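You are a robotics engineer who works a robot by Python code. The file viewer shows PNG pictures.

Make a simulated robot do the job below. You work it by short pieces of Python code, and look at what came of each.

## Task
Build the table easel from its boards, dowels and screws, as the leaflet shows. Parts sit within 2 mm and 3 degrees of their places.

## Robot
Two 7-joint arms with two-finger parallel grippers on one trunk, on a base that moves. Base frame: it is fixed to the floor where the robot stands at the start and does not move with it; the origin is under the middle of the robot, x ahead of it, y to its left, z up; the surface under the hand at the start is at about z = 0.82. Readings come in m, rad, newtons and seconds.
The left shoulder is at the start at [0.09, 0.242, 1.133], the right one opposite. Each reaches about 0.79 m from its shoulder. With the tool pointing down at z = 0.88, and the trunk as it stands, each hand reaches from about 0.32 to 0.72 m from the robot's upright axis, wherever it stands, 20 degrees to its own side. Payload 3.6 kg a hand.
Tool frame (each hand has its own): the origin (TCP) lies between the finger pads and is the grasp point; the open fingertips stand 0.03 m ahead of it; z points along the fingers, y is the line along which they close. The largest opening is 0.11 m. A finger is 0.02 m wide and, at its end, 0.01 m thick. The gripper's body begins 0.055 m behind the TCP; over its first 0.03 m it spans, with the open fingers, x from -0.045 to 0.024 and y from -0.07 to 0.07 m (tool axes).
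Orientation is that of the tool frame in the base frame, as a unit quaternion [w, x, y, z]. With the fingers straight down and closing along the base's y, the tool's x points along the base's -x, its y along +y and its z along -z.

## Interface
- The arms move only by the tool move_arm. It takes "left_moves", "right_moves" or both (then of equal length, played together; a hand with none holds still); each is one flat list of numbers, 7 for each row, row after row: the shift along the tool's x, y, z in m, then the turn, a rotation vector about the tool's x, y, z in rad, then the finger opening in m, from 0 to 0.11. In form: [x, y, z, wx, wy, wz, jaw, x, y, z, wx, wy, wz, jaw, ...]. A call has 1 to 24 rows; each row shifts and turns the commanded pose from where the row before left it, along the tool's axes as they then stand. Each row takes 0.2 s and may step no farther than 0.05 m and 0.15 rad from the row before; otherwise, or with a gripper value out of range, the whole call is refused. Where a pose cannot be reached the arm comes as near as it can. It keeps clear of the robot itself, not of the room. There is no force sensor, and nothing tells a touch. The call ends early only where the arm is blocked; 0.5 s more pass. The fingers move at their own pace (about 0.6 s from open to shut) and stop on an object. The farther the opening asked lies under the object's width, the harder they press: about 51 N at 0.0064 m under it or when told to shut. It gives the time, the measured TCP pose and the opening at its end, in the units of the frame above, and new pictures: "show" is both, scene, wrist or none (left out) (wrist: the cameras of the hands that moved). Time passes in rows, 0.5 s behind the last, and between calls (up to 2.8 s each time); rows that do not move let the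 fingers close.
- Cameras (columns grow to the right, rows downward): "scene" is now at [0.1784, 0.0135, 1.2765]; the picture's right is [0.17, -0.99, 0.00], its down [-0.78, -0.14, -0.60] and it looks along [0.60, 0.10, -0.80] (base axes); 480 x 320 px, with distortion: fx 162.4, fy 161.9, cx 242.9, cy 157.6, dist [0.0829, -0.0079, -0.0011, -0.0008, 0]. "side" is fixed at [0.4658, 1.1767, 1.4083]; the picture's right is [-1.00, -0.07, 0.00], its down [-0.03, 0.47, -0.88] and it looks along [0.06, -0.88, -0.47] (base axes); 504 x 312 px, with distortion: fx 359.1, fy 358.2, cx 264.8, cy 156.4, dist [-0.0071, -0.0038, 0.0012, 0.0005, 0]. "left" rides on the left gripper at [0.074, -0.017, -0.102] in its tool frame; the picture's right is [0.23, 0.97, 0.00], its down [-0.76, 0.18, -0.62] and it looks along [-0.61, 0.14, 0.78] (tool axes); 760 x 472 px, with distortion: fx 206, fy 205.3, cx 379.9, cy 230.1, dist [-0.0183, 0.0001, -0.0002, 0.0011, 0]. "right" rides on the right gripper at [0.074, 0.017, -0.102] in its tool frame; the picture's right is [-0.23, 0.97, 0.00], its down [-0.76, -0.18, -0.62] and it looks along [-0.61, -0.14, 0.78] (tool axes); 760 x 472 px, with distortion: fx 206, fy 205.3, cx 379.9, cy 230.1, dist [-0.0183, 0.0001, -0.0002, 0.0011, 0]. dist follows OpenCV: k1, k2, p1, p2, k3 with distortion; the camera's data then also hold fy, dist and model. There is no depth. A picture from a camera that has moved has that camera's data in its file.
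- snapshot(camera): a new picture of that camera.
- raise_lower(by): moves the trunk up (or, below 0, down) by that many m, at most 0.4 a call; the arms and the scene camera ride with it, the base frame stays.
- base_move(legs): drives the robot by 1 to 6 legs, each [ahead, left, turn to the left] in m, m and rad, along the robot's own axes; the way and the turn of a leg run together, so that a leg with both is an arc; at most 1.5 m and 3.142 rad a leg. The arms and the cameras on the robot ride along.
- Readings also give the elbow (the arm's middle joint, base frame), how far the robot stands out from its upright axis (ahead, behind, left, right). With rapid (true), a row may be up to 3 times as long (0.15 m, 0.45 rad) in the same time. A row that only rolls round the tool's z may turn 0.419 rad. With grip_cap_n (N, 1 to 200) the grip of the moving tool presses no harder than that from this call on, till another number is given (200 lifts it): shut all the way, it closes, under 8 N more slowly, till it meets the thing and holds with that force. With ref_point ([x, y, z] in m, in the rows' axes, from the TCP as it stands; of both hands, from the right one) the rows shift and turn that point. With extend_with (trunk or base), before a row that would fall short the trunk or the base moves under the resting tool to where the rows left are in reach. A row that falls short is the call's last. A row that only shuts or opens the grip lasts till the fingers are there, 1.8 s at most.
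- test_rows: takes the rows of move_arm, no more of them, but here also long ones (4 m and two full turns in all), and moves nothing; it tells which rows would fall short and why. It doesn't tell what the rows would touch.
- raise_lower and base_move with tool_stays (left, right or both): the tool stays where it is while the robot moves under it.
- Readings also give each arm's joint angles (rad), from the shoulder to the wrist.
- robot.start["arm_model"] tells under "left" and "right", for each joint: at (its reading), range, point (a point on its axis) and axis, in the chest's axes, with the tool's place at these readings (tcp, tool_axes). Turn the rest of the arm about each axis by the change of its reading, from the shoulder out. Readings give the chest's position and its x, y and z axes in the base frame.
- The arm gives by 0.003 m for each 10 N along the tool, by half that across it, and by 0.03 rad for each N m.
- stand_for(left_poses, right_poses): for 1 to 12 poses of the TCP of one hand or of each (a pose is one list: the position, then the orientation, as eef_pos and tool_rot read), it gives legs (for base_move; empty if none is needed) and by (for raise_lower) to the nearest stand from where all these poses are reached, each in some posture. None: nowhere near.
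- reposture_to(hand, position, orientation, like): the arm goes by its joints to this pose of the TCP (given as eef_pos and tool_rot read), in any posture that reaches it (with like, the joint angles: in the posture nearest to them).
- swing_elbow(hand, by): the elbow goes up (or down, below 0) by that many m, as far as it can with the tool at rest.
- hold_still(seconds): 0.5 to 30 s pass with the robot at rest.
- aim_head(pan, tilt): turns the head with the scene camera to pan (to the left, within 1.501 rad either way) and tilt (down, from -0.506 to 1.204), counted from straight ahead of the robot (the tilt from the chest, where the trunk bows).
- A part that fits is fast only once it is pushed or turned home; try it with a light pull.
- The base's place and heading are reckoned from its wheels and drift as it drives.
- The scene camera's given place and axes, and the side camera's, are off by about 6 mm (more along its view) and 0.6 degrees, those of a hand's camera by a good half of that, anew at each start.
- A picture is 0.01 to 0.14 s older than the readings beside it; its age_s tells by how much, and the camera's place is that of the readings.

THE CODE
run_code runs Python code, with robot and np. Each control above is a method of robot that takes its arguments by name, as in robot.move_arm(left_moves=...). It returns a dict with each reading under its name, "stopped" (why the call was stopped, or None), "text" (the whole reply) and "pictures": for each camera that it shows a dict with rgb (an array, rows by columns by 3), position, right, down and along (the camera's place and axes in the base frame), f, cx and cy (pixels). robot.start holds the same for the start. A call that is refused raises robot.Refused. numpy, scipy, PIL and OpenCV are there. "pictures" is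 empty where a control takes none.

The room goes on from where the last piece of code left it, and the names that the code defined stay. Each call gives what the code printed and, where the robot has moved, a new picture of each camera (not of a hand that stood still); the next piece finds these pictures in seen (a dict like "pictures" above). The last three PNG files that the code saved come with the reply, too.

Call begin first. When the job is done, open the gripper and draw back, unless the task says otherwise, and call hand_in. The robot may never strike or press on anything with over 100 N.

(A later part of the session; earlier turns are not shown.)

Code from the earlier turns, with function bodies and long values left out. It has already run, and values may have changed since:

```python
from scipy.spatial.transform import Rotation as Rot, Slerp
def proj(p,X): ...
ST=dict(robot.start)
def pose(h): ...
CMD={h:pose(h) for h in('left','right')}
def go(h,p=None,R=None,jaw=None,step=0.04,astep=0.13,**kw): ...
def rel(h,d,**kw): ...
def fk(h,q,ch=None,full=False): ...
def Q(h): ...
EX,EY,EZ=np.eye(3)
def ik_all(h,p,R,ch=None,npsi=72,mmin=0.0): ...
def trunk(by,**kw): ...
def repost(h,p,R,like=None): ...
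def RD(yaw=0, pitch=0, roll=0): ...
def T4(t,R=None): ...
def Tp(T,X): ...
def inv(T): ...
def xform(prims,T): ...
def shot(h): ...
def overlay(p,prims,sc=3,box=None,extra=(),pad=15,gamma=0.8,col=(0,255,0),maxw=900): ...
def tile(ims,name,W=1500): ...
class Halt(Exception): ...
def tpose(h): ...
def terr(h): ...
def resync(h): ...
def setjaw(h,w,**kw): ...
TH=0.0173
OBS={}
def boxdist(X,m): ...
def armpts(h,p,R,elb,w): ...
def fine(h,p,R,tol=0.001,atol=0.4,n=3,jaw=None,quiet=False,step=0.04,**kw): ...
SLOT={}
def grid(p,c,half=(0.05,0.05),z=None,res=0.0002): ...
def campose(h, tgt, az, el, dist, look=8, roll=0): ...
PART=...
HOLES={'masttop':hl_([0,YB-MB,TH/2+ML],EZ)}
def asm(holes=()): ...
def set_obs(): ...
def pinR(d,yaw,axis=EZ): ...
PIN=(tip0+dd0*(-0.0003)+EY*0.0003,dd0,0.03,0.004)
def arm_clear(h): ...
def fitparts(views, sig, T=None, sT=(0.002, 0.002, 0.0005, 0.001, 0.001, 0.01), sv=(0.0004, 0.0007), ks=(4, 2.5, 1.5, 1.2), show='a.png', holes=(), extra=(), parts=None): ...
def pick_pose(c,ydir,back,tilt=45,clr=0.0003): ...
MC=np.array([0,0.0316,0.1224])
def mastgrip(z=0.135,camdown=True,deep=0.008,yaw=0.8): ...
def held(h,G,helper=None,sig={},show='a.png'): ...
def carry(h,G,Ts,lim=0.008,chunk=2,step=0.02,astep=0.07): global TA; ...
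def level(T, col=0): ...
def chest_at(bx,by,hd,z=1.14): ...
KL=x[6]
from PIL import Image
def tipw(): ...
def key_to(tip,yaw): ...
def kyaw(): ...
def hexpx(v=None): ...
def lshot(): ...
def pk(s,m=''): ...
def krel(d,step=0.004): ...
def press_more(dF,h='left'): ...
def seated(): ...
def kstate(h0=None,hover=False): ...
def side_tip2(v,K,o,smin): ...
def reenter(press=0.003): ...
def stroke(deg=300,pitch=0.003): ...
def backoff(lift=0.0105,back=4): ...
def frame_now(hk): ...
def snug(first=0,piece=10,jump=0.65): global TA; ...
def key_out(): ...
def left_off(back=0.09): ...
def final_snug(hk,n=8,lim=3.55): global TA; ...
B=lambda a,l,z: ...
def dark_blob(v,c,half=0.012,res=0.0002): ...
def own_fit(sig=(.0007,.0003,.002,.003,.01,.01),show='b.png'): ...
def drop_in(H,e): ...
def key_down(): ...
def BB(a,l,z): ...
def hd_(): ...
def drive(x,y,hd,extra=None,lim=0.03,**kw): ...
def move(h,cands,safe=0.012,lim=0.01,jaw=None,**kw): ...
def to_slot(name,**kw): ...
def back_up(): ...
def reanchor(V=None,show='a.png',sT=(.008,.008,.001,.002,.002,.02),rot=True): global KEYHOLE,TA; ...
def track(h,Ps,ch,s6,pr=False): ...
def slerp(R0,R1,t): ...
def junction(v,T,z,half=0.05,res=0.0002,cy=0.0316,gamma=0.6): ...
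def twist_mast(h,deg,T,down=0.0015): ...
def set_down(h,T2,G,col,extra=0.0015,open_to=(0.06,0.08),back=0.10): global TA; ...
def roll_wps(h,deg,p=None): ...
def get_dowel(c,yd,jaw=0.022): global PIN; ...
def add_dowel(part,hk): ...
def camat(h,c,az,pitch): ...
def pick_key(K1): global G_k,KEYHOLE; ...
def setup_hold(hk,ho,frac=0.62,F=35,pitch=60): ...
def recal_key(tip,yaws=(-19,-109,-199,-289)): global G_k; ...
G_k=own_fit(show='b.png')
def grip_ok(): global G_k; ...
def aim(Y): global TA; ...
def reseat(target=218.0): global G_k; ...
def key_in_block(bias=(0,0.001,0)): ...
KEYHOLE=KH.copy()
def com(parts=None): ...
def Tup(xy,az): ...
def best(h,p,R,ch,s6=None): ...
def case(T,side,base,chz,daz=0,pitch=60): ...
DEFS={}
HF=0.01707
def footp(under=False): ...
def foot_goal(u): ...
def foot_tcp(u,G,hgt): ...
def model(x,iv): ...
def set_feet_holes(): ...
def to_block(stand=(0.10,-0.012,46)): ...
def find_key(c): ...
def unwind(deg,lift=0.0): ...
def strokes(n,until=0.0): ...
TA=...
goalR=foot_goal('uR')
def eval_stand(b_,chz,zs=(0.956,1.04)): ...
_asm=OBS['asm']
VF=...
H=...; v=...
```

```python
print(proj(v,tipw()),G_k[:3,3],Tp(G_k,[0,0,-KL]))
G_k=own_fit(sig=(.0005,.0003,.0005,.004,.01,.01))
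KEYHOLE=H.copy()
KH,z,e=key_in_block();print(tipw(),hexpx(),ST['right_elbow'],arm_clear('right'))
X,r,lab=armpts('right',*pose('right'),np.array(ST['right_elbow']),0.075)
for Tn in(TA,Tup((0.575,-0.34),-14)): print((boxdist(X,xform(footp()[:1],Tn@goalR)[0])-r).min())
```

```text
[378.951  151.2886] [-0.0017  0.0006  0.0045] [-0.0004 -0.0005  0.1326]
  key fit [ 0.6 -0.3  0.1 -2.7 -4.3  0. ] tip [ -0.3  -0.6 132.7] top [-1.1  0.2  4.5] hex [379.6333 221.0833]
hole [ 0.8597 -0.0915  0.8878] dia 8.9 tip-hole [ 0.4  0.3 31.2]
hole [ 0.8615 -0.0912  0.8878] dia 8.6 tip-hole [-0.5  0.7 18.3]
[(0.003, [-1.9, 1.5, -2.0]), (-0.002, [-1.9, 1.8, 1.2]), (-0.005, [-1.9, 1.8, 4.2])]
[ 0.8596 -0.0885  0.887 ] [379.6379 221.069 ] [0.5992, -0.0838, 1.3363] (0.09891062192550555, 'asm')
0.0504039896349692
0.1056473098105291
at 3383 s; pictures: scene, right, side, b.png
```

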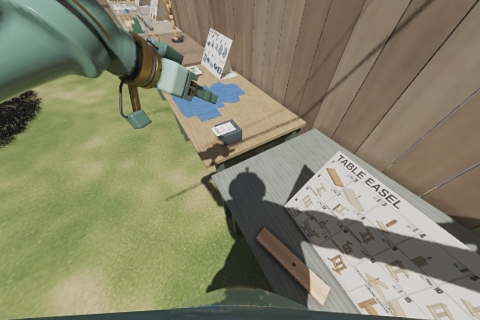

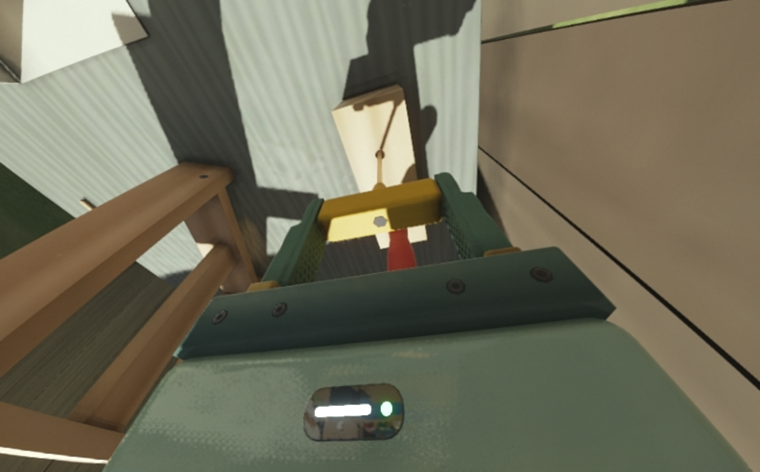

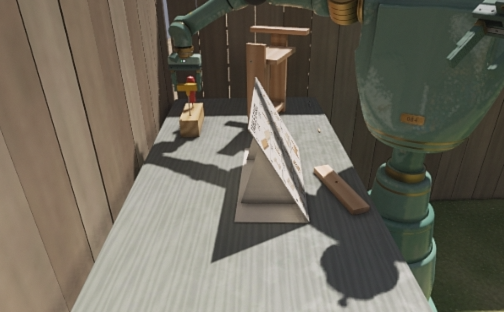

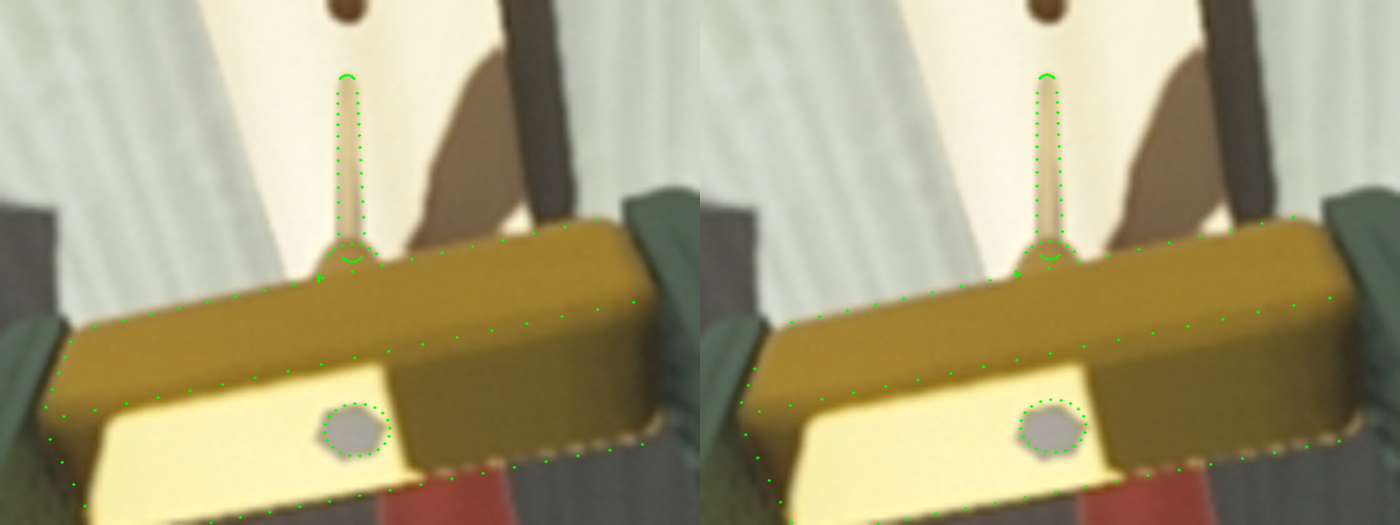

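```python
ims=[]
ok=drop_in(KH,e);print(ok)
if ok:
    t,e=key_down();print(ST['right_elbow'],arm_clear('right'))
    X,r,lab=armpts('right',*pose('right'),np.array(ST['right_elbow']),0.075)
    for Tn in(TA,Tup((0.575,-0.34),-14)): print((boxdist(X,xform(footp()[:1],Tn@goalR)[0])-r).min())
tile(ims,'a.png')
```

```text
0 [ 2.4 -1.7  0. ] [0.5 1.8 3.8]
1 [-0.7 -0.9  0. ] [-0.  -0.2 -1.1]
True
[(np.float64(0.8754), [-0.0, 0.7, 0.3]), (np.float64(0.8667), [0.7, 0.5, 1.5]), (np.float64(0.8546), [-0.3, 0.2, 1.4]), (np.float64(0.8415), [0.7, -0.2, 0.3]), (np.float64(0.8325), [0.4, 0.6, -0.6]), (np.float64(0.8298), [-0.1, 0.9, 0.6]), (np.float64(0.8267), [-0.9, 1.5, 0.5]), (np.float64(0.8262), [-0.5, 1.3, 3.0])]
[0.6166, -0.0512, 1.2958] (0.0737965174908803, 'asm')
0.025113949291481766
0.10076727250068936
at 3392 s; pictures: scene, right, side, a.png
```

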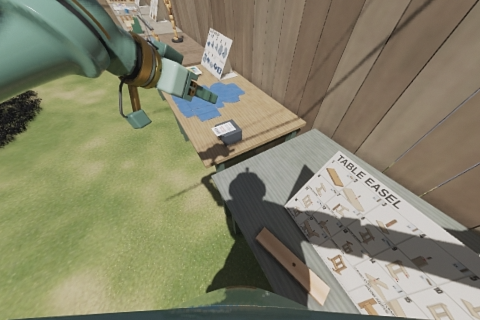

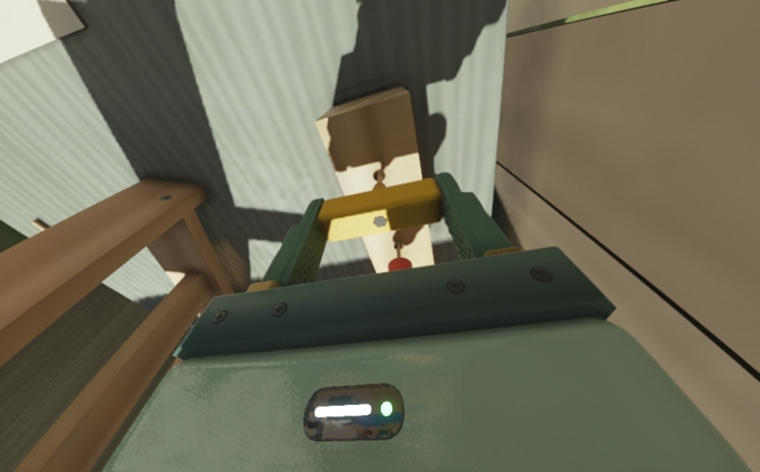

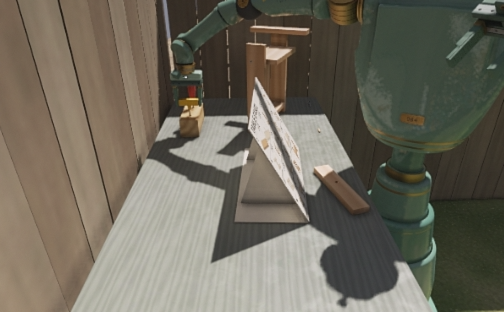

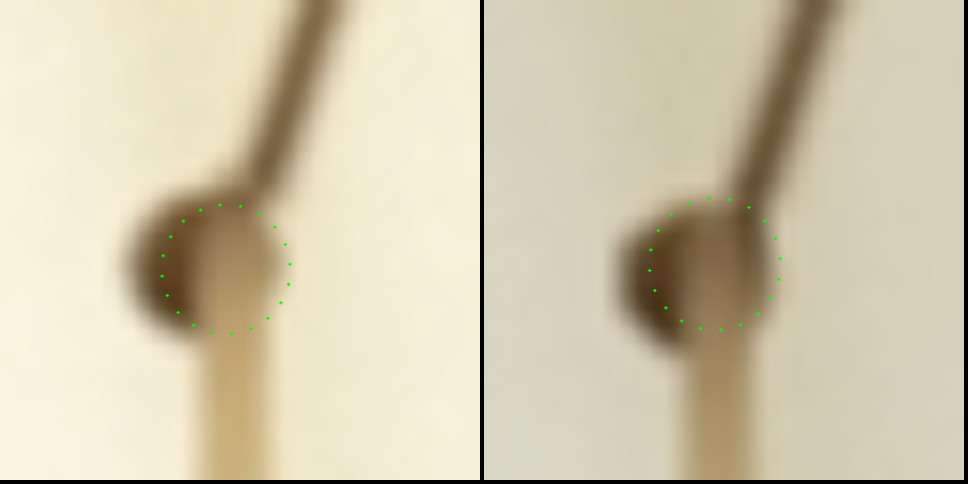

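```python
def release_key():
    global KEYHOLE
    krel([0,0,0.003]);setjaw('right',0.082);setjaw('right',0.1);krel([0,0,0.06],0.015);krel([0,0,0.06],0.03);KEYHOLE=KH.copy();resync('right')
try:
    release_key();v=shot('right');Image.fromarray(np.asarray(v['rgb'])[60:260,280:480]).resize((600,600)).save('a.png')
    move('right',[[(CMD['right'][0]+[-0.03,0.04,0.17],None),(np.array([0.68,0.16,1.30]),RD(-60,0)),(BB(0.46,-0.2,1.32),RD(hd_()-60,0))]]);resync('right')
    drive(0.005,-0.19,-14);print(tpose('left')[0],tpose('right')[0],Q('left'))
except Halt as e: print('HALT',e)
```

```text
ok, clearance 0.108
right at [0.4378 0.465  1.319 ] [-0.726  2.566  1.016  1.585 -1.511  1.845 -1.874] elb [0.536, 0.1912, 1.5048] clear 0.282 leaflet w 0.1
  drive clearance 0.106 asm
base [0.0026, -0.2003, -0.314] None {}
[ 0.4829 -0.2478  1.2885] [ 0.3791 -0.5322  1.318 ] [ 1.543  0.806 -1.145  2.178  1.574 -1.494  1.203]
at 3409 s; pictures: scene, right, left, side, a.png
```

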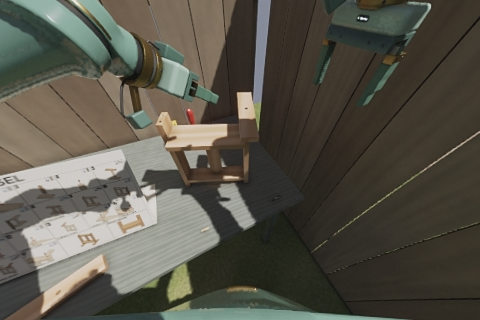

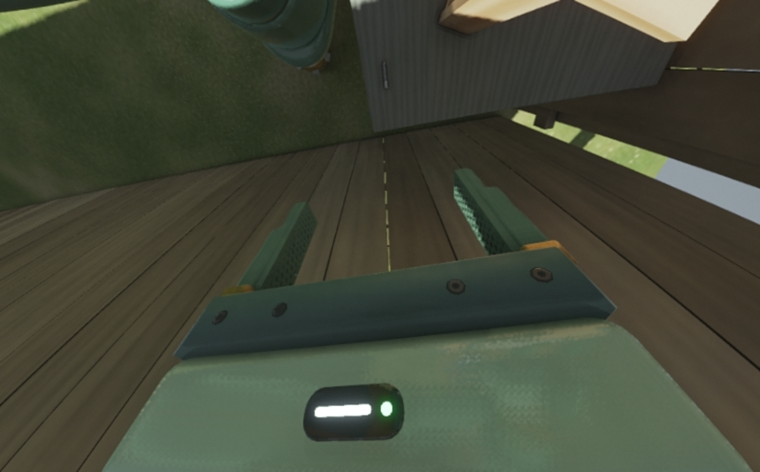

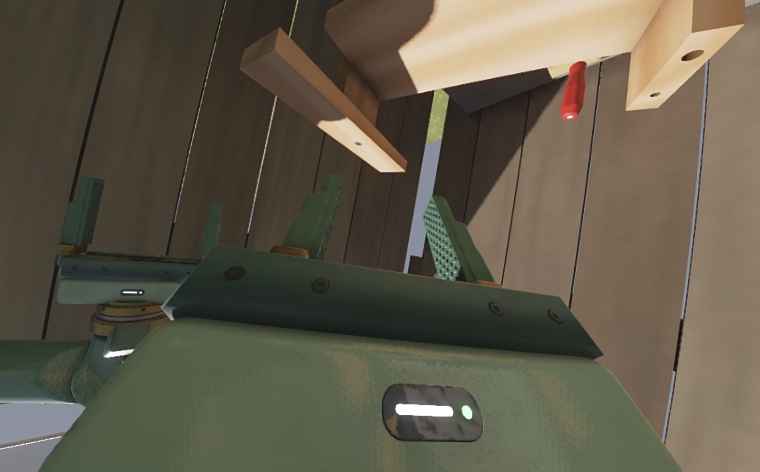

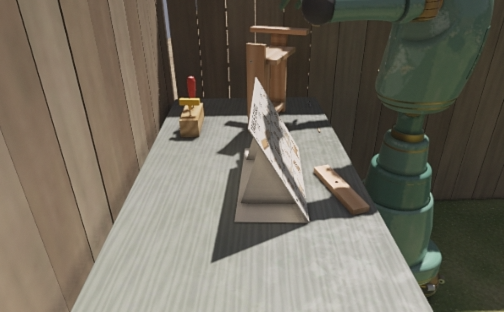

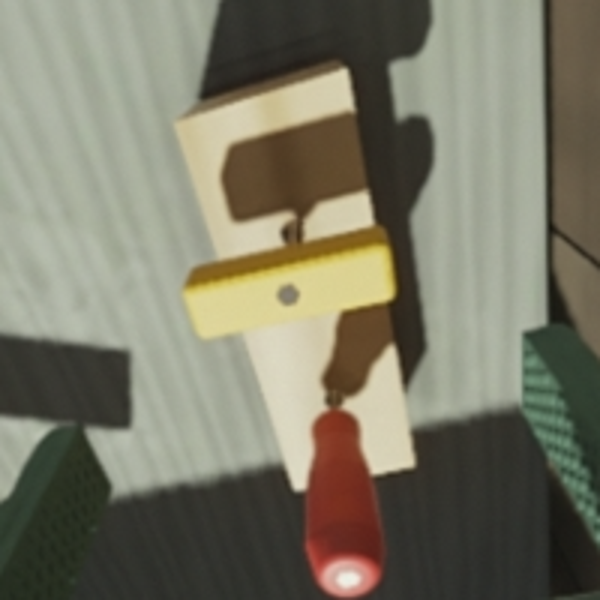

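```python
print([np.round(j['range'],2).tolist() for j in robot.start['arm_model']['right']['joints']] if 'joints' in robot.start['arm_model']['right'] else robot.start['arm_model']['right'])
print(Q('right'),ST['right_elbow'],ST['chest position'])
print([n for n in DEFS if 'post' in n or 'flip' in n or 'elbow' in n])
```

```text
{'at': [2.31535, 0.40457, -1.39591, 1.96262, -1.67779, 2.1197, -2.22111], 'range': [[-1.15192, 2.96706], [-0.40143, 2.56563], [-2.56563, 2.56563], [0.03491, 2.51327], [-2.86234, 2.86234], [-2.86234, 2.86234], [-3.00197, 3.00197]], 'point': [[0.0194, -0.1738, 0.0002], [0.0194, -0.2418, 0.0001], [0.0826, -0.2787, 0.0585], [0.2351, -0.3383, 0.206], [0.2456, -0.2479, 0.2385], [0.2252, -0.0546, 0.2626], [0.236, -0.0546, 0.2087]], 'axis': [[0.0, -1.0, -0.0001], [0.678, 0.0001, -0.735], [0.6757, -0.3937, 0.6233], [-0.718, -0.1601, 0.6774], [-0.1038, 0.9869, 0.1232], [-0.5781, 0.5241, -0.6254], [0.1958, 0.0001, -0.9806]], 'slides': [False, False, False, False, False, False, False], 'tcp': [0.2624, -0.0546, 0.0763], 'tool_axes': [[-0.9806, -0.0004, -0.1958], [-0.0004, 1.0, 0.0], [0.1958, 0.0001, -0.9806]], 'A': array([[ 0.    , -1.    , -0.0001],
       [ 0.678 ,  0.0001, -0.735 ],
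       [ 0.6757, -0.3937,  0.6233],
       [-0.718 , -0.1601,  0.6774],
       [-0.1038,  0.9869,  0.1232],
       [-0.5781,  0.5241, -0.6254],
       [ 0.1958,  0.0001, -0.9806]]), 'P': array([[ 0.0194, -0.1738,  0.0002],
       [ 0.0194, -0.2418,  0.0001],
       [ 0.0826, -0.2787,  0.0585],
       [ 0.2351, -0.3383,  0.206 ],
       [ 0.2456, -0.2479,  0.2385],
       [ 0.2252, -0.0546,  0.2626],
       [ 0.236 , -0.0546,  0.2087]]), 'lo': array([-1.1519, -0.4014, -2.5656,  0.0349, -2.8623, -2.8623, -3.002 ]), 'hi': array([2.9671, 2.5656, 2.5656, 2.5133, 2.8623, 2.8623, 3.002 ]), 'R0': array([[-0.9806, -0.0004,  0.1958],
       [-0.0004,  1.    ,  0.0001],
       [-0.1958,  0.    , -0.9806]])}
[-0.724  2.564  1.016  1.587 -1.51   1.845 -1.874] [0.1153, -0.6442, 1.5073] [0.0224, -0.2061, 1.3209]
['repost', 'elbow']
at 3409 s; pictures: none, as the robot has not moved
```

```python
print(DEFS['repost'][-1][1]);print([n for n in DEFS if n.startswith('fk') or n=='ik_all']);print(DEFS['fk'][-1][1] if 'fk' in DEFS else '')
p,R=pose('right');o=ik_all('right',p,R,npsi=36);o=[x for x in o if x[1][5]>0 and x[1][1]<1.4];o.sort(key=lambda x:-x[0]);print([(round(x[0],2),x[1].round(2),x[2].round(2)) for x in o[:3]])
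```

```text
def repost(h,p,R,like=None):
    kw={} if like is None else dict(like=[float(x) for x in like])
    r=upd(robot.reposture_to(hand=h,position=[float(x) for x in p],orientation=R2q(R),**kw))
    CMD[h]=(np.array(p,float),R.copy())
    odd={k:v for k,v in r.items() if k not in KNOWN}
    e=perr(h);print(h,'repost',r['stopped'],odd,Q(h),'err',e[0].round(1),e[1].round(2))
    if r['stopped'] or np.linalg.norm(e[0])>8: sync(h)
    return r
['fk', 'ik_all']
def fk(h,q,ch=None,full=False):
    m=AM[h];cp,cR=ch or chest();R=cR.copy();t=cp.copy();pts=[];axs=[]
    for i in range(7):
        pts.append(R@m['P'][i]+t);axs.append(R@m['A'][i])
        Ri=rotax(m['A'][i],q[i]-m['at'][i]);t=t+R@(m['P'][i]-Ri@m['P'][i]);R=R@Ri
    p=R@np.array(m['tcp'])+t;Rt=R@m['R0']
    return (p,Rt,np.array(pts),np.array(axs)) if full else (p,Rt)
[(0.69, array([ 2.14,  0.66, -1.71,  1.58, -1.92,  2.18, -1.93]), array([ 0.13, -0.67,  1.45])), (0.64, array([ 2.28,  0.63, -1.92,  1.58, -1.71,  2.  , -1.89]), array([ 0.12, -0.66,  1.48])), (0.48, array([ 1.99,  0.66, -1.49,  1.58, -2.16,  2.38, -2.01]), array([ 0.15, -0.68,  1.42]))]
at 3409 s; pictures: none, as the robot has not moved
```

```python
reanchor(V=[shot('left')])
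Gm=mastgrip(z=0.09,camdown=False,yaw=0)
try:
    trunk(-0.06);resync('left');resync('right')
    P0=TA@Gm;R0=P0[:3,:3];pre=P0[:3,3]-0.10*R0[:,2];a=pre-0.035*R0[:,2];print(pre,R0.round(2))
    c=[]
    for dy in(0.03,0.0,0.06):
        c.append([(a+[0.01,dy+0.01,0.22],RD(-30,45)),(a+[0,dy,0.12],RD(-20,50)),(a+[0,dy*0.7,0.04],RD(-14,70)),(a,R0),(pre,R0)])
    move('left',c,jaw=0.08);resync('left')
    T=fitparts([shot('left')],{'mast':(.0002,.0002,.0001,.001,.001,.05)},sT=(.003,.003,.001,.002,.002,.01));TA=level(T,2);set_obs()
except Halt as e: print('HALT',e)
```

```text
fit: pts [(301, 325)] med px 0.16
  frame [ 1.8 -5.8 -1.8] [-0.03  0.26 -0.37] sd [0.1 0.1 0.1]
  shift [ 1.8 -5.9 -0. ] turn -0.37
chest [0.0339, -0.2085, 1.2604] [-0.375, 0.388] None {}
[ 0.4741 -0.234   1.0131] [[-0.    0.25  0.97]
 [-0.    0.97 -0.25]
 [-1.   -0.   -0.  ]]
left hand would fall short: row 7, 8, 9, 10, 11, 12, 13 (row 7: joint 4 at its end (1 is at the shoulder); short by 0.023 m and 0.
ok, clearance 0.025
left at [ 0.476  -0.2367  1.013 ] [ 1.192  0.503 -1.99   2.07   0.215 -2.292  2.721] elb [0.4061, 0.0551, 1.1187] clear 0.081 leaflet w 0.08
 fit: pts [(278, 289)] med px 0.12
  frame [ 1.6  0.2 -2.1] [ 0.   -0.03  0.18] sd [0.1 0.2 0.3]
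   mast [-0.16  0.07 -0.  ] [-0.   -0.01  2.14] sd [0.14 0.19 0.1 ] [0.06 0.05 0.88]
at 3414 s; pictures: scene, right, left, side, a.png
```

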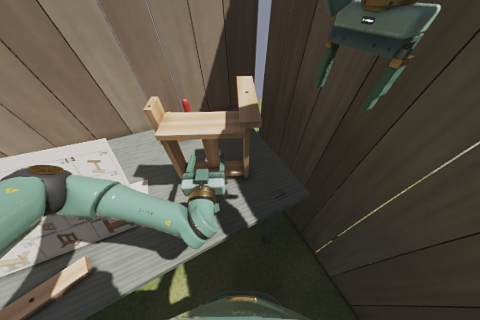

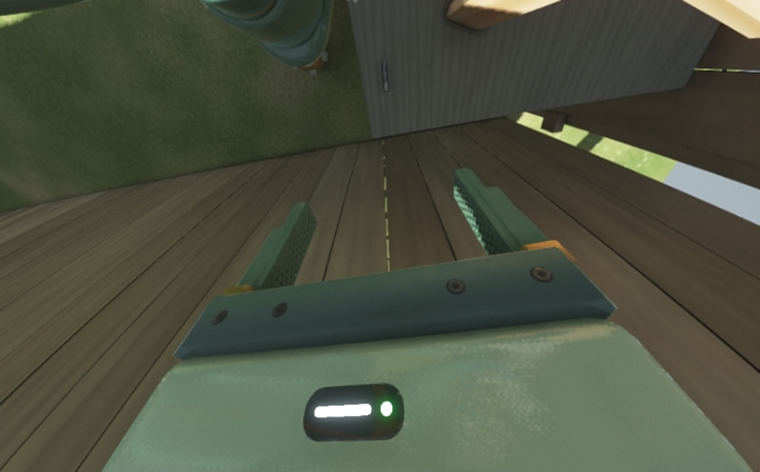

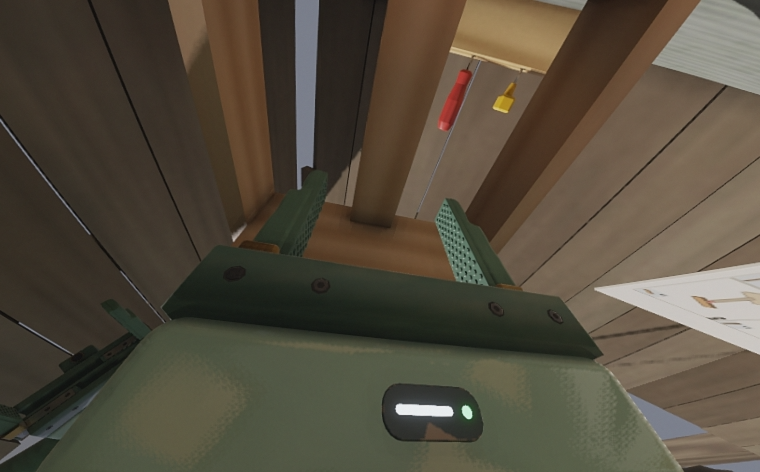

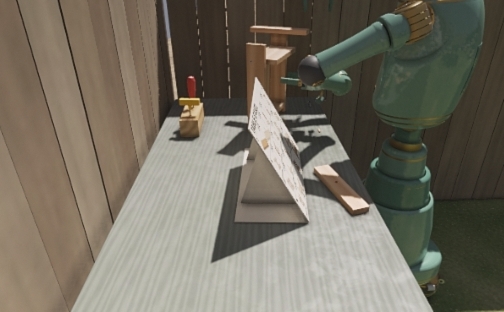

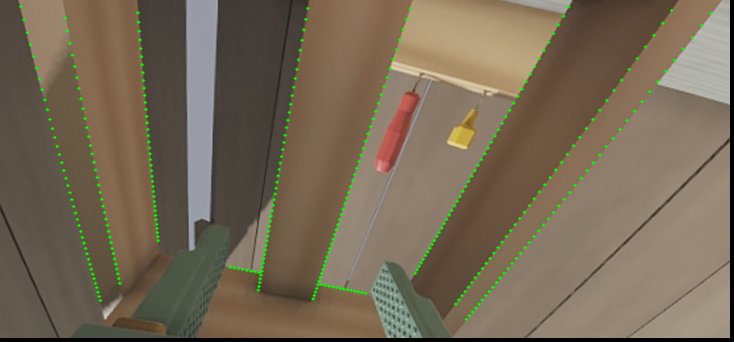

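```python
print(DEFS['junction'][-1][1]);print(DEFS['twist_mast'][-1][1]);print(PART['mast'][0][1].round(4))
v=shot('left');im=junction(v,T,TH/2);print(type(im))
(Image.fromarray(im) if isinstance(im,np.ndarray) else im).save('a.png')
```

```text
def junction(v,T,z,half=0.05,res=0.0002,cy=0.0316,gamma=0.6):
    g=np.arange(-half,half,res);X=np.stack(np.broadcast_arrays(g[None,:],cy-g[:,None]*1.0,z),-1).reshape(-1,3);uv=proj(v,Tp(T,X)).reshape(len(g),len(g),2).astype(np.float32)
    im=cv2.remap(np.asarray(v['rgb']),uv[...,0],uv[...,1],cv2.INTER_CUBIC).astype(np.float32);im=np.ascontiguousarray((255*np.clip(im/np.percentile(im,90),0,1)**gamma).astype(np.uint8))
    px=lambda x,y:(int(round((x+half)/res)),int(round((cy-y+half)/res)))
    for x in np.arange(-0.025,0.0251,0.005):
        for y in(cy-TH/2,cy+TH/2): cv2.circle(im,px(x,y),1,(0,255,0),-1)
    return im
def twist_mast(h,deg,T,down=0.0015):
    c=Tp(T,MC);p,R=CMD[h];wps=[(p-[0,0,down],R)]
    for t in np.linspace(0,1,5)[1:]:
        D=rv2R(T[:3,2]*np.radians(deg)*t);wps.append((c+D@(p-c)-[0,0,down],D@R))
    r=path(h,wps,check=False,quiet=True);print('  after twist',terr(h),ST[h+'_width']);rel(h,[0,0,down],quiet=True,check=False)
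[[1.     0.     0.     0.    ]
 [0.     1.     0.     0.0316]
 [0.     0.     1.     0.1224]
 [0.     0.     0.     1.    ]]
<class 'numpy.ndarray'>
at 3414 s; pictures: a.png
```

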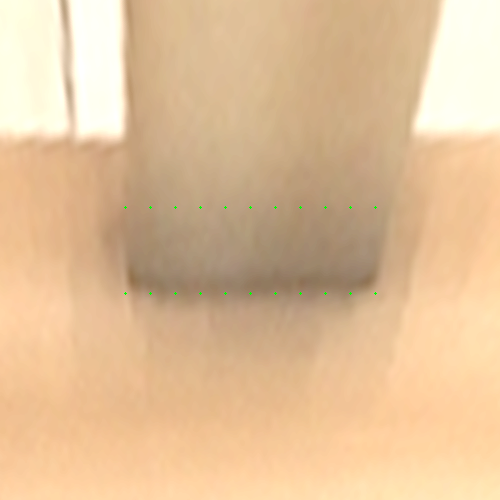

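```python
try:
    P0=TA@Gm
    go('left',P0[:3,3]-0.05*P0[:3,2],P0[:3,:3],step=0.02,quiet=True,check=False)
    fine('left',P0[:3,3],P0[:3,:3],n=2,tol=0.001);print(((tpose('left')[0]-P0[:3,3])*1000).round(1))
    setjaw('left',0.058);setjaw('left',0.0,grip_cap_n=15);print(ST['left_width'],terr('left'));setjaw('left',0.0,grip_cap_n=200);print(ST['left_width'],terr('left'))
    T2=held('left',inv(T4(*tpose('left')))@TA,show=None);G0=G=held.G
    rel('left',[0,0,0.009],step=0.003,quiet=True,check=False)
    T2=held('left',G,show='a.png');G=held.G;D=inv(G0)@G;print(np.degrees(Rot.from_matrix(D[:3,:3]).as_rotvec()).round(2),(Tp(D,MC)-MC)*1000,terr('left'))
    resync('left');Tl=level(T2,2);Tl[2,3]+=0.009;d=np.r_[np.array([0.578,-0.318])-Tp(Tl,MC)[:2],0];print(d)
    carry('left',G,[T4(d*t)@Tl for t in(0.25,0.5,0.75,1)]);T2=held('left',G,show='b.png');G=held.G
    set_down('left',T2,G,2)
    TA=level(fitparts([shot('left')],{},sT=(.003,.003,.001,.002,.002,.01),show='c.png'),2);set_obs();print(TA.round(4))
except Halt as e: print('HALT',e)
```

```text
near {'asm': (0.015, 'hand', [0.57, -0.26, 1.01])}
left fine err [ 0.2  1.2 -1.7] 0.23 deg iters 1
[ 0.2  1.2 -1.7]
0.05 (array([-0.5,  0.1, -1.7]), array([-0.03,  0.19, -0.01]))
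0.0495 (array([-0.5,  0.1, -1.7]), array([-0.01,  0.19, -0.04]))
 fit: pts [(122, 129)] med px 0.11
  frame [-0.3  0.1  0.1] [ 0.1  -0.16 -0.04] sd [0.1 0.1 2. ]
  w 0.0495 lowest mm -0.2
 fit: pts [(127, 129)] med px 0.10
  frame [-0.   0.   0.1] [-0.   -0.01 -0.01] sd [0.1 0.1 2. ]
  w 0.0495 lowest mm 3.2
[-0.01 -0.    0.01] [ 0.0095 -0.0043 -0.0547] (array([ 0.1,  2.5, -6.4]), array([0.4 , 0.18, 0.03]))
[-0.0025 -0.0597  0.    ]
  part clearance (0.075, 'right')
left at [ 0.5691 -0.3166  1.0226] [ 1.3    0.316 -1.902  1.663  0.185 -1.885  2.562] elb [0.4151, -0.0075, 1.1443] worst (0.08065780675924274, 'asm') w 0.0495
 fit: pts [(128, 130)] med px 0.10
  frame [-0.  -0.   0.1] [ 0.01 -0.02 -0.01] sd [0.1 0.1 2. ]
  w 0.0495 lowest mm 11.3
   (array([ 1.2,  1.1, -0. ]), array([-0.04,  0.36,  0.11]))
   (array([1.6, 0.8, 1.2]), array([0.02, 0.25, 0.1 ]))
   (array([1.9, 0.2, 2.7]), array([0.13, 0.14, 0.13]))
 fit: pts [(292, 296)] med px 0.14
  frame [ 1.2  1.3 -1.9] [ 0.03 -0.05  0.05] sd [0.1 0.1 0.2]
[[ 0.2478  0.9688  0.      0.5473]
 [ 0.9688 -0.2478  0.     -0.3086]
 [ 0.      0.     -1.      1.1031]
 [ 0.      0.      0.      1.    ]]
at 3429 s; pictures: scene, left, side, a.png, b.png, c.png
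```

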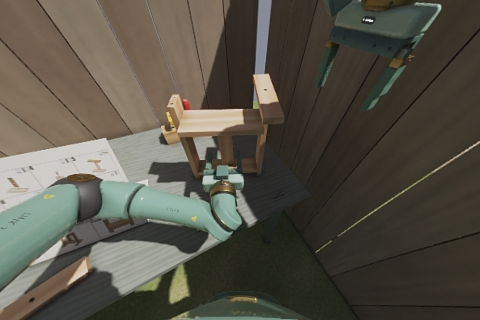

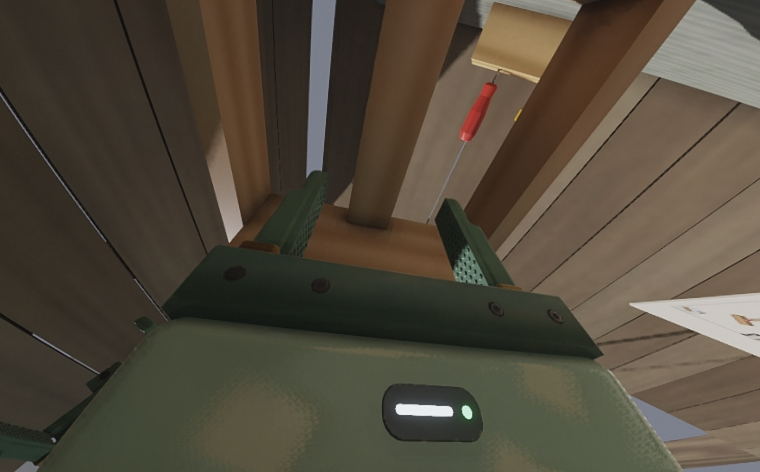

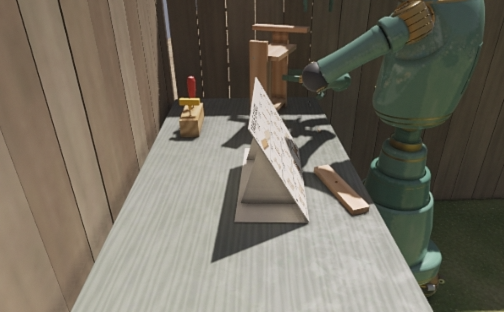

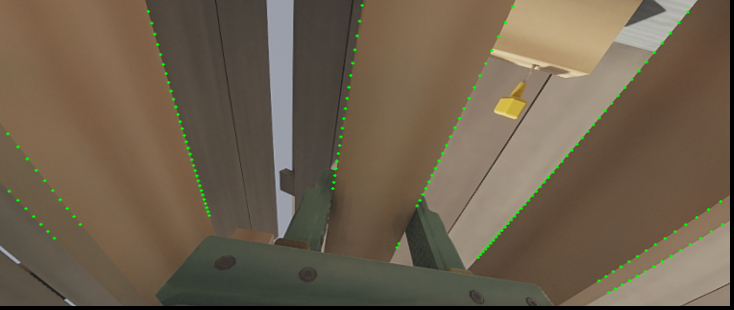

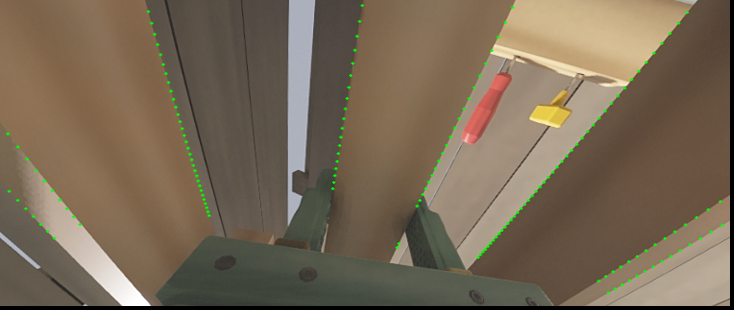

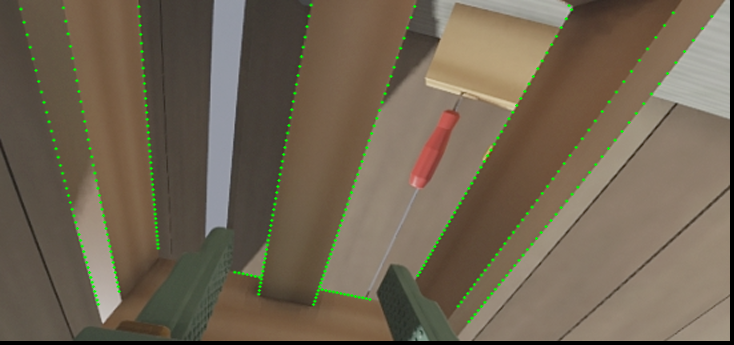

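```python
try:
    p0,R0=CMD['left'];a=p0-0.035*R0[:,2]
    move('left',[[(a,R0),(a+[0,dy*0.7,0.04],RD(-14,70)),(a+[0,dy,0.12],RD(-20,50)),(a+[0.01,dy+0.01,0.22],RD(-30,45)),(BB(0.46,0.14,1.29),RD(hd_()-35,50))] for dy in(0.03,0.05,0.0)],jaw=0.06);resync('left')
    trunk(0.16);resync('left');resync('right')
    drive(-0.02,0.02,-5)
    p,R=pose('right');o=[x for x in ik_all('right',p,R,npsi=36) if x[1][5]>0 and x[1][1]<1.4];qn=max(o,key=lambda x:x[0])[1];q0=Q('right')
    for t in np.linspace(0,1,9):
        f=fk('right',q0+(qn-q0)*t,full=True);print(f[0].round(2),f[2][3].round(2))
except Halt as e: print('HALT',e)
```

```text
ok, clearance 0.032
left at [ 0.4857 -0.2056  1.2895] [ 1.248  0.55  -0.438  2.19   1.97  -2.29   1.361] elb [0.4217, 0.0763, 1.1764] clear 0.112 leaflet w 0.0596
chest [0.0101, -0.2017, 1.4204] [-0.535, 0.228] None {}
  drive clearance 0.133 fenceR
base [-0.0206, 0.0273, -0.089] None {}
[ 0.42 -0.21  1.42] [ 0.19 -0.38  1.59]
[ 0.39 -0.37  1.48] [ 0.1  -0.44  1.61]
[ 0.33 -0.49  1.48] [ 0.01 -0.49  1.58]
[ 0.28 -0.53  1.42] [-0.03 -0.52  1.51]
[ 0.3  -0.52  1.36] [-0.02 -0.53  1.44]
[ 0.35 -0.44  1.33] [ 0.04 -0.52  1.39]
[ 0.39 -0.35  1.34] [ 0.12 -0.5   1.4 ]
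[ 0.42 -0.26  1.37] [ 0.19 -0.46  1.46]
[ 0.42 -0.21  1.42] [ 0.21 -0.4   1.54]
at 3440 s; pictures: scene, right, left, side
```

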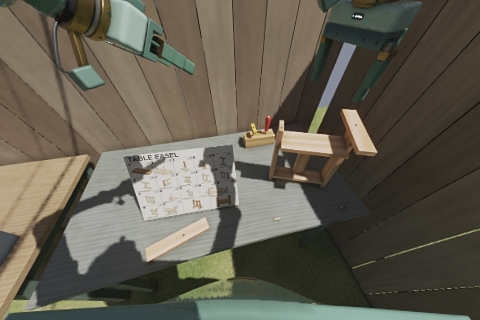

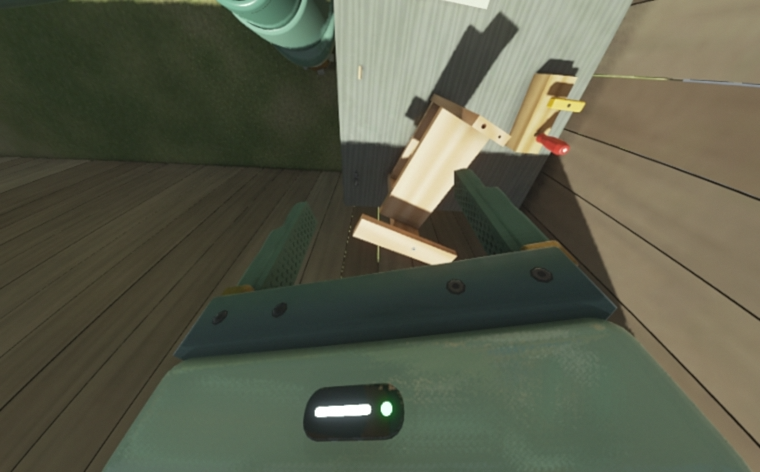

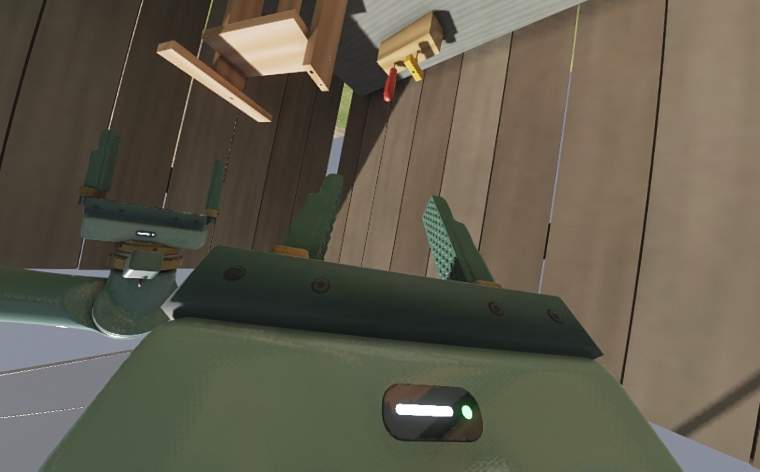

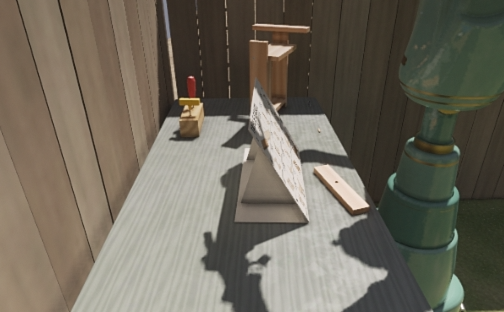

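```python
try:
    r=repost('right',p,R,like=qn)
except robot.Refused as e: print('REFUSED',e)
print(Q('right'))
```

```text
REFUSED it found no way there; nothing moved
[-0.841  2.56   1.11   1.525 -1.613  1.927 -1.909]
at 3440 s; pictures: scene, side
```

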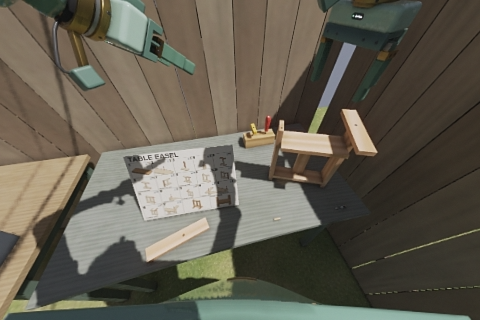

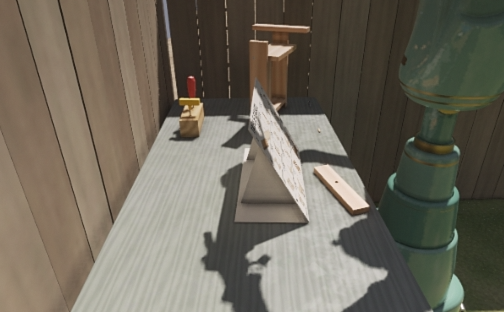

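```python
def repost_via(h,qn,n=4):
    q0=Q(h).copy()
    for t in np.arange(1,n+1)/n:
        q=q0+(qn-q0)*t;pp,RR=fk(h,q);r=repost(h,pp,RR,like=q)
        if r['stopped']: raise Halt('stopped')
    resync(h)
try: repost_via('right',qn)
except (robot.Refused,Halt) as e: print('REFUSED',e)
print(Q('right'),tpose('right')[0])
```

```text
right repost None {} [-0.093  2.096  0.368  1.524 -1.656  1.962 -1.923] err [ 1.4  1.2 -0.4] [ 0.13 -0.15  0.12]
right repost None {} [ 0.522  1.614 -0.216  1.524 -1.742  2.03  -1.934] err [-0.8  0.9  0.9] [ 0.18 -0.25  0.12]
right repost None {} [ 1.339  1.112 -0.976  1.525 -1.876  2.138 -1.955] err [-0.5  0.3  1. ] [0.01 0.14 0.03]
right repost None {} [ 2.091  0.634 -1.71   1.524 -1.937  2.183 -1.962] err [ 0.9 -0.4 -0.1] [-0.01  0.04 -0.04]
[ 2.091  0.634 -1.71   1.524 -1.937  2.183 -1.962] [ 0.4245 -0.212   1.4172]
at 3448 s; pictures: scene, side
```

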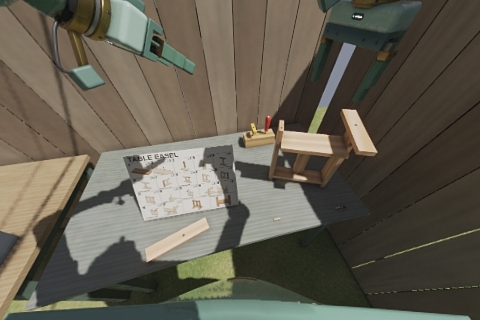

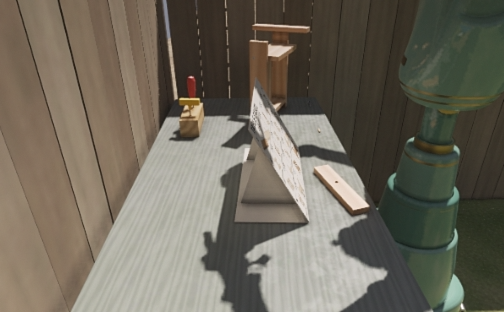

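```python
try:
    move('right',[[(BB(0.42,-0.10,1.42),RD(hd_()-60,0))]],jaw=0.07);resync('right')
    move('left',[[(BB(0.47,0.26,1.47),RD(hd_()-45,50))]]);resync('left')
    drive(0.02,-0.06,-14);reanchor()
    trunk(1.27-ST['chest position'][2]);resync('left');resync('right');print(tpose('left')[0],tpose('right')[0],ST['left_elbow'])
    c=SLOT['d5'];p,R=pick_pose(c,96.7,0.0085,45)
    move('right',[[(np.array([x_,-0.20,1.2]),RD(-83.3,0)),(np.array([x_,-0.20,1.0]),RD(-83.3,-5)),(np.array([0.35,-0.21,0.93]),RD(-83.3,-20)),(p+[0,-0.03,0.04],R)] for x_ in(0.37,0.35,0.39)]);resync('right')
    v=shot('right');Image.fromarray(grid(v,(c[0],c[1]),half=(0.04,0.04),res=0.000125)).save('a.png');print(c,Q('right'))
except Halt as e: print('HALT',e)
```

```text
ok, clearance 0.087
right at [ 0.3848 -0.113   1.4196] [ 2.056  0.471 -1.585  1.641 -1.887  2.159 -1.642] elb [0.2398, -0.3529, 1.5516] clear 0.355 asm w 0.07
ok, clearance 0.13
left at [0.4709 0.2448 1.4687] [ 1.44   1.1   -0.791  1.895  2.176 -1.587  0.494] elb [0.2134, 0.5181, 1.4176] clear 0.412 leaflet w 0.0596
  drive clearance 0.240 asm
base [0.0236, -0.0601, -0.244] None {}
 fit: pts [(438, 449), (498, 555)] med px 0.14
  frame [-0.3  4.2 -0.6] [ 0.   0.1 -0.1] sd [0.4 0.4 0.4]
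  shift [-0.3  4.2 -0. ] turn -0.10
chest [0.0531, -0.0686, 1.2695] [-0.383, 0.38] None {}
[0.5405 0.0781 1.3174] [ 0.3999 -0.2586  1.2691] [0.3367, 0.3911, 1.2629]
ok, clearance 0.053
right at [ 0.3604 -0.2152  0.8882] [ 1.084  0.709 -1.607  1.714 -1.545  0.965 -1.511] elb [0.1824, -0.5364, 1.1254] clear 0.075 asm w 0.07
[ 0.3562 -0.1617  0.    ] [ 1.084  0.709 -1.607  1.714 -1.545  0.965 -1.511]
at 3460 s; pictures: scene, right, left, side, a.png
```

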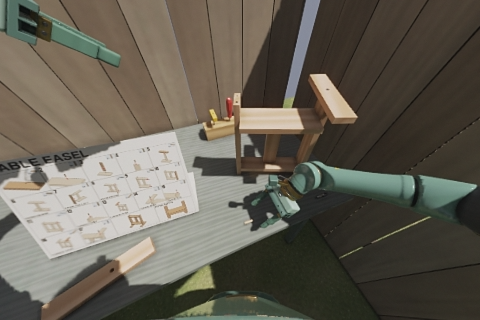

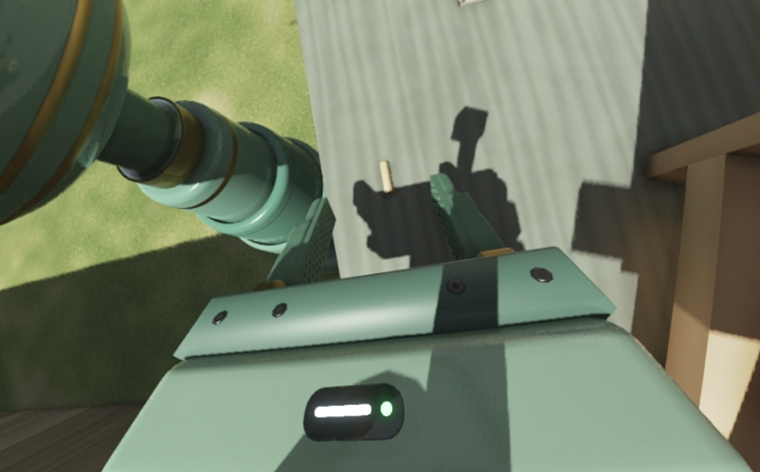

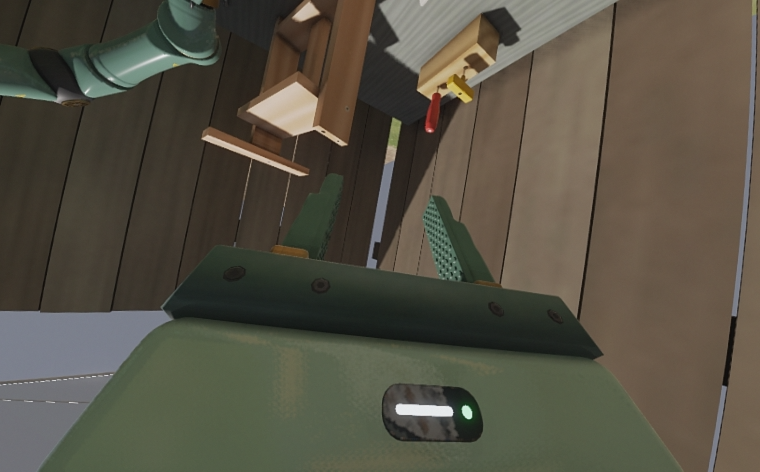

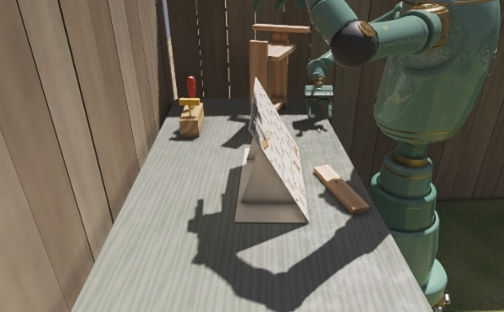

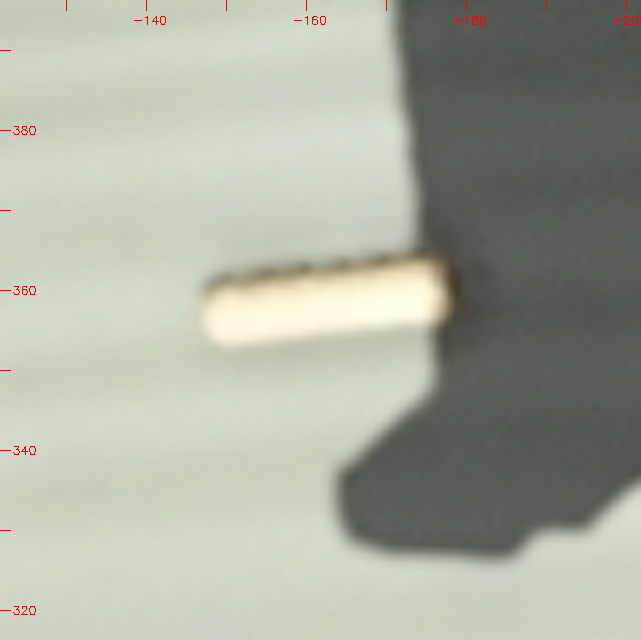

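```python
try:
    setjaw('right',0.022);get_dowel(np.array([0.3588,-0.1635,0]),96,jaw=0.022)
    move('right',[[(np.array([0.36,-0.21,0.97]),RD(-83.3,-15)),(np.array([0.37,-0.21,1.1]),RD(-70,0)),(np.array([0.38,-0.21,1.21]),RD(-40,5))]]);resync('right')
    trunk(0.08);resync('left');resync('right');hw=Tp(TA,HOLES['dR'][1]);print(hw)
    move('left',[[campose('left',hw,az_,25,0.28)] for az_ in(-90,-80,-70)]);resync('left')
    R=pinR(PIN[1],0,EZ);move('right',[[(np.array([0.46,-0.2,1.29]),RD(-15,25)),(hw+EZ*0.04-R@PIN[0],R)]]);resync('right')
    V=[shot('right'),shot('left')]
    T=fitparts(V,{'uR':(.001,.001,.001,.002,.002,.002)},holes=('dR','pdR'),show='a.png',sv=(0.0008,0.001))
except Halt as e: print('HALT',e)
```

```text
width 0.0062 0.0062
 fit: pts [(18, 18)] med px 0.28
  inhand [ 0.0854  0.0194 -3.6898] [0.1669 0.1189 9.3014]
(array([0.0098, 0.    , 0.0441]), array([ 0.7071, -0.0037,  0.7071]), 0.03, 0.004)
ok, clearance 0.052
right at [ 0.3781 -0.2113  1.2119] [ 2.185  0.408 -1.709  1.934 -1.744  1.82  -1.787] elb [0.2407, -0.4675, 1.4119] clear 0.211 asm w 0.0062
chest [0.0398, -0.0651, 1.3491] [-0.463, 0.3] None {}
[ 0.5831 -0.1786  1.1636]
ok, clearance 0.142
left at [ 0.6008 -0.043   1.2875] [ 1.218  0.679 -0.766  1.442  2.278 -1.534 -0.272] elb [0.3957, 0.2829, 1.2693] clear 0.181 leaflet w 0.0596
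ok, clearance 0.034
right at [ 0.5612 -0.1773  1.2443] [ 1.99   0.211 -1.939  1.669 -2.367  1.201 -2.021] elb [0.2734, -0.4114, 1.4528] clear 0.207 asm w 0.0062
 fit: pts [(243, 251), (396, 404)] med px 0.18
  frame [ 0.9 -0.5 -0.3] [0.02 0.01 0.01] sd [0.6 0.6 0.4]
   uR [0.33 0.27 0.1 ] [-0.03 -0.04 -0.01] sd [0.25 0.24 0.14] [0.08 0.09 0.1 ]
at 3475 s; pictures: scene, right, left, side, b.png, a.png
```

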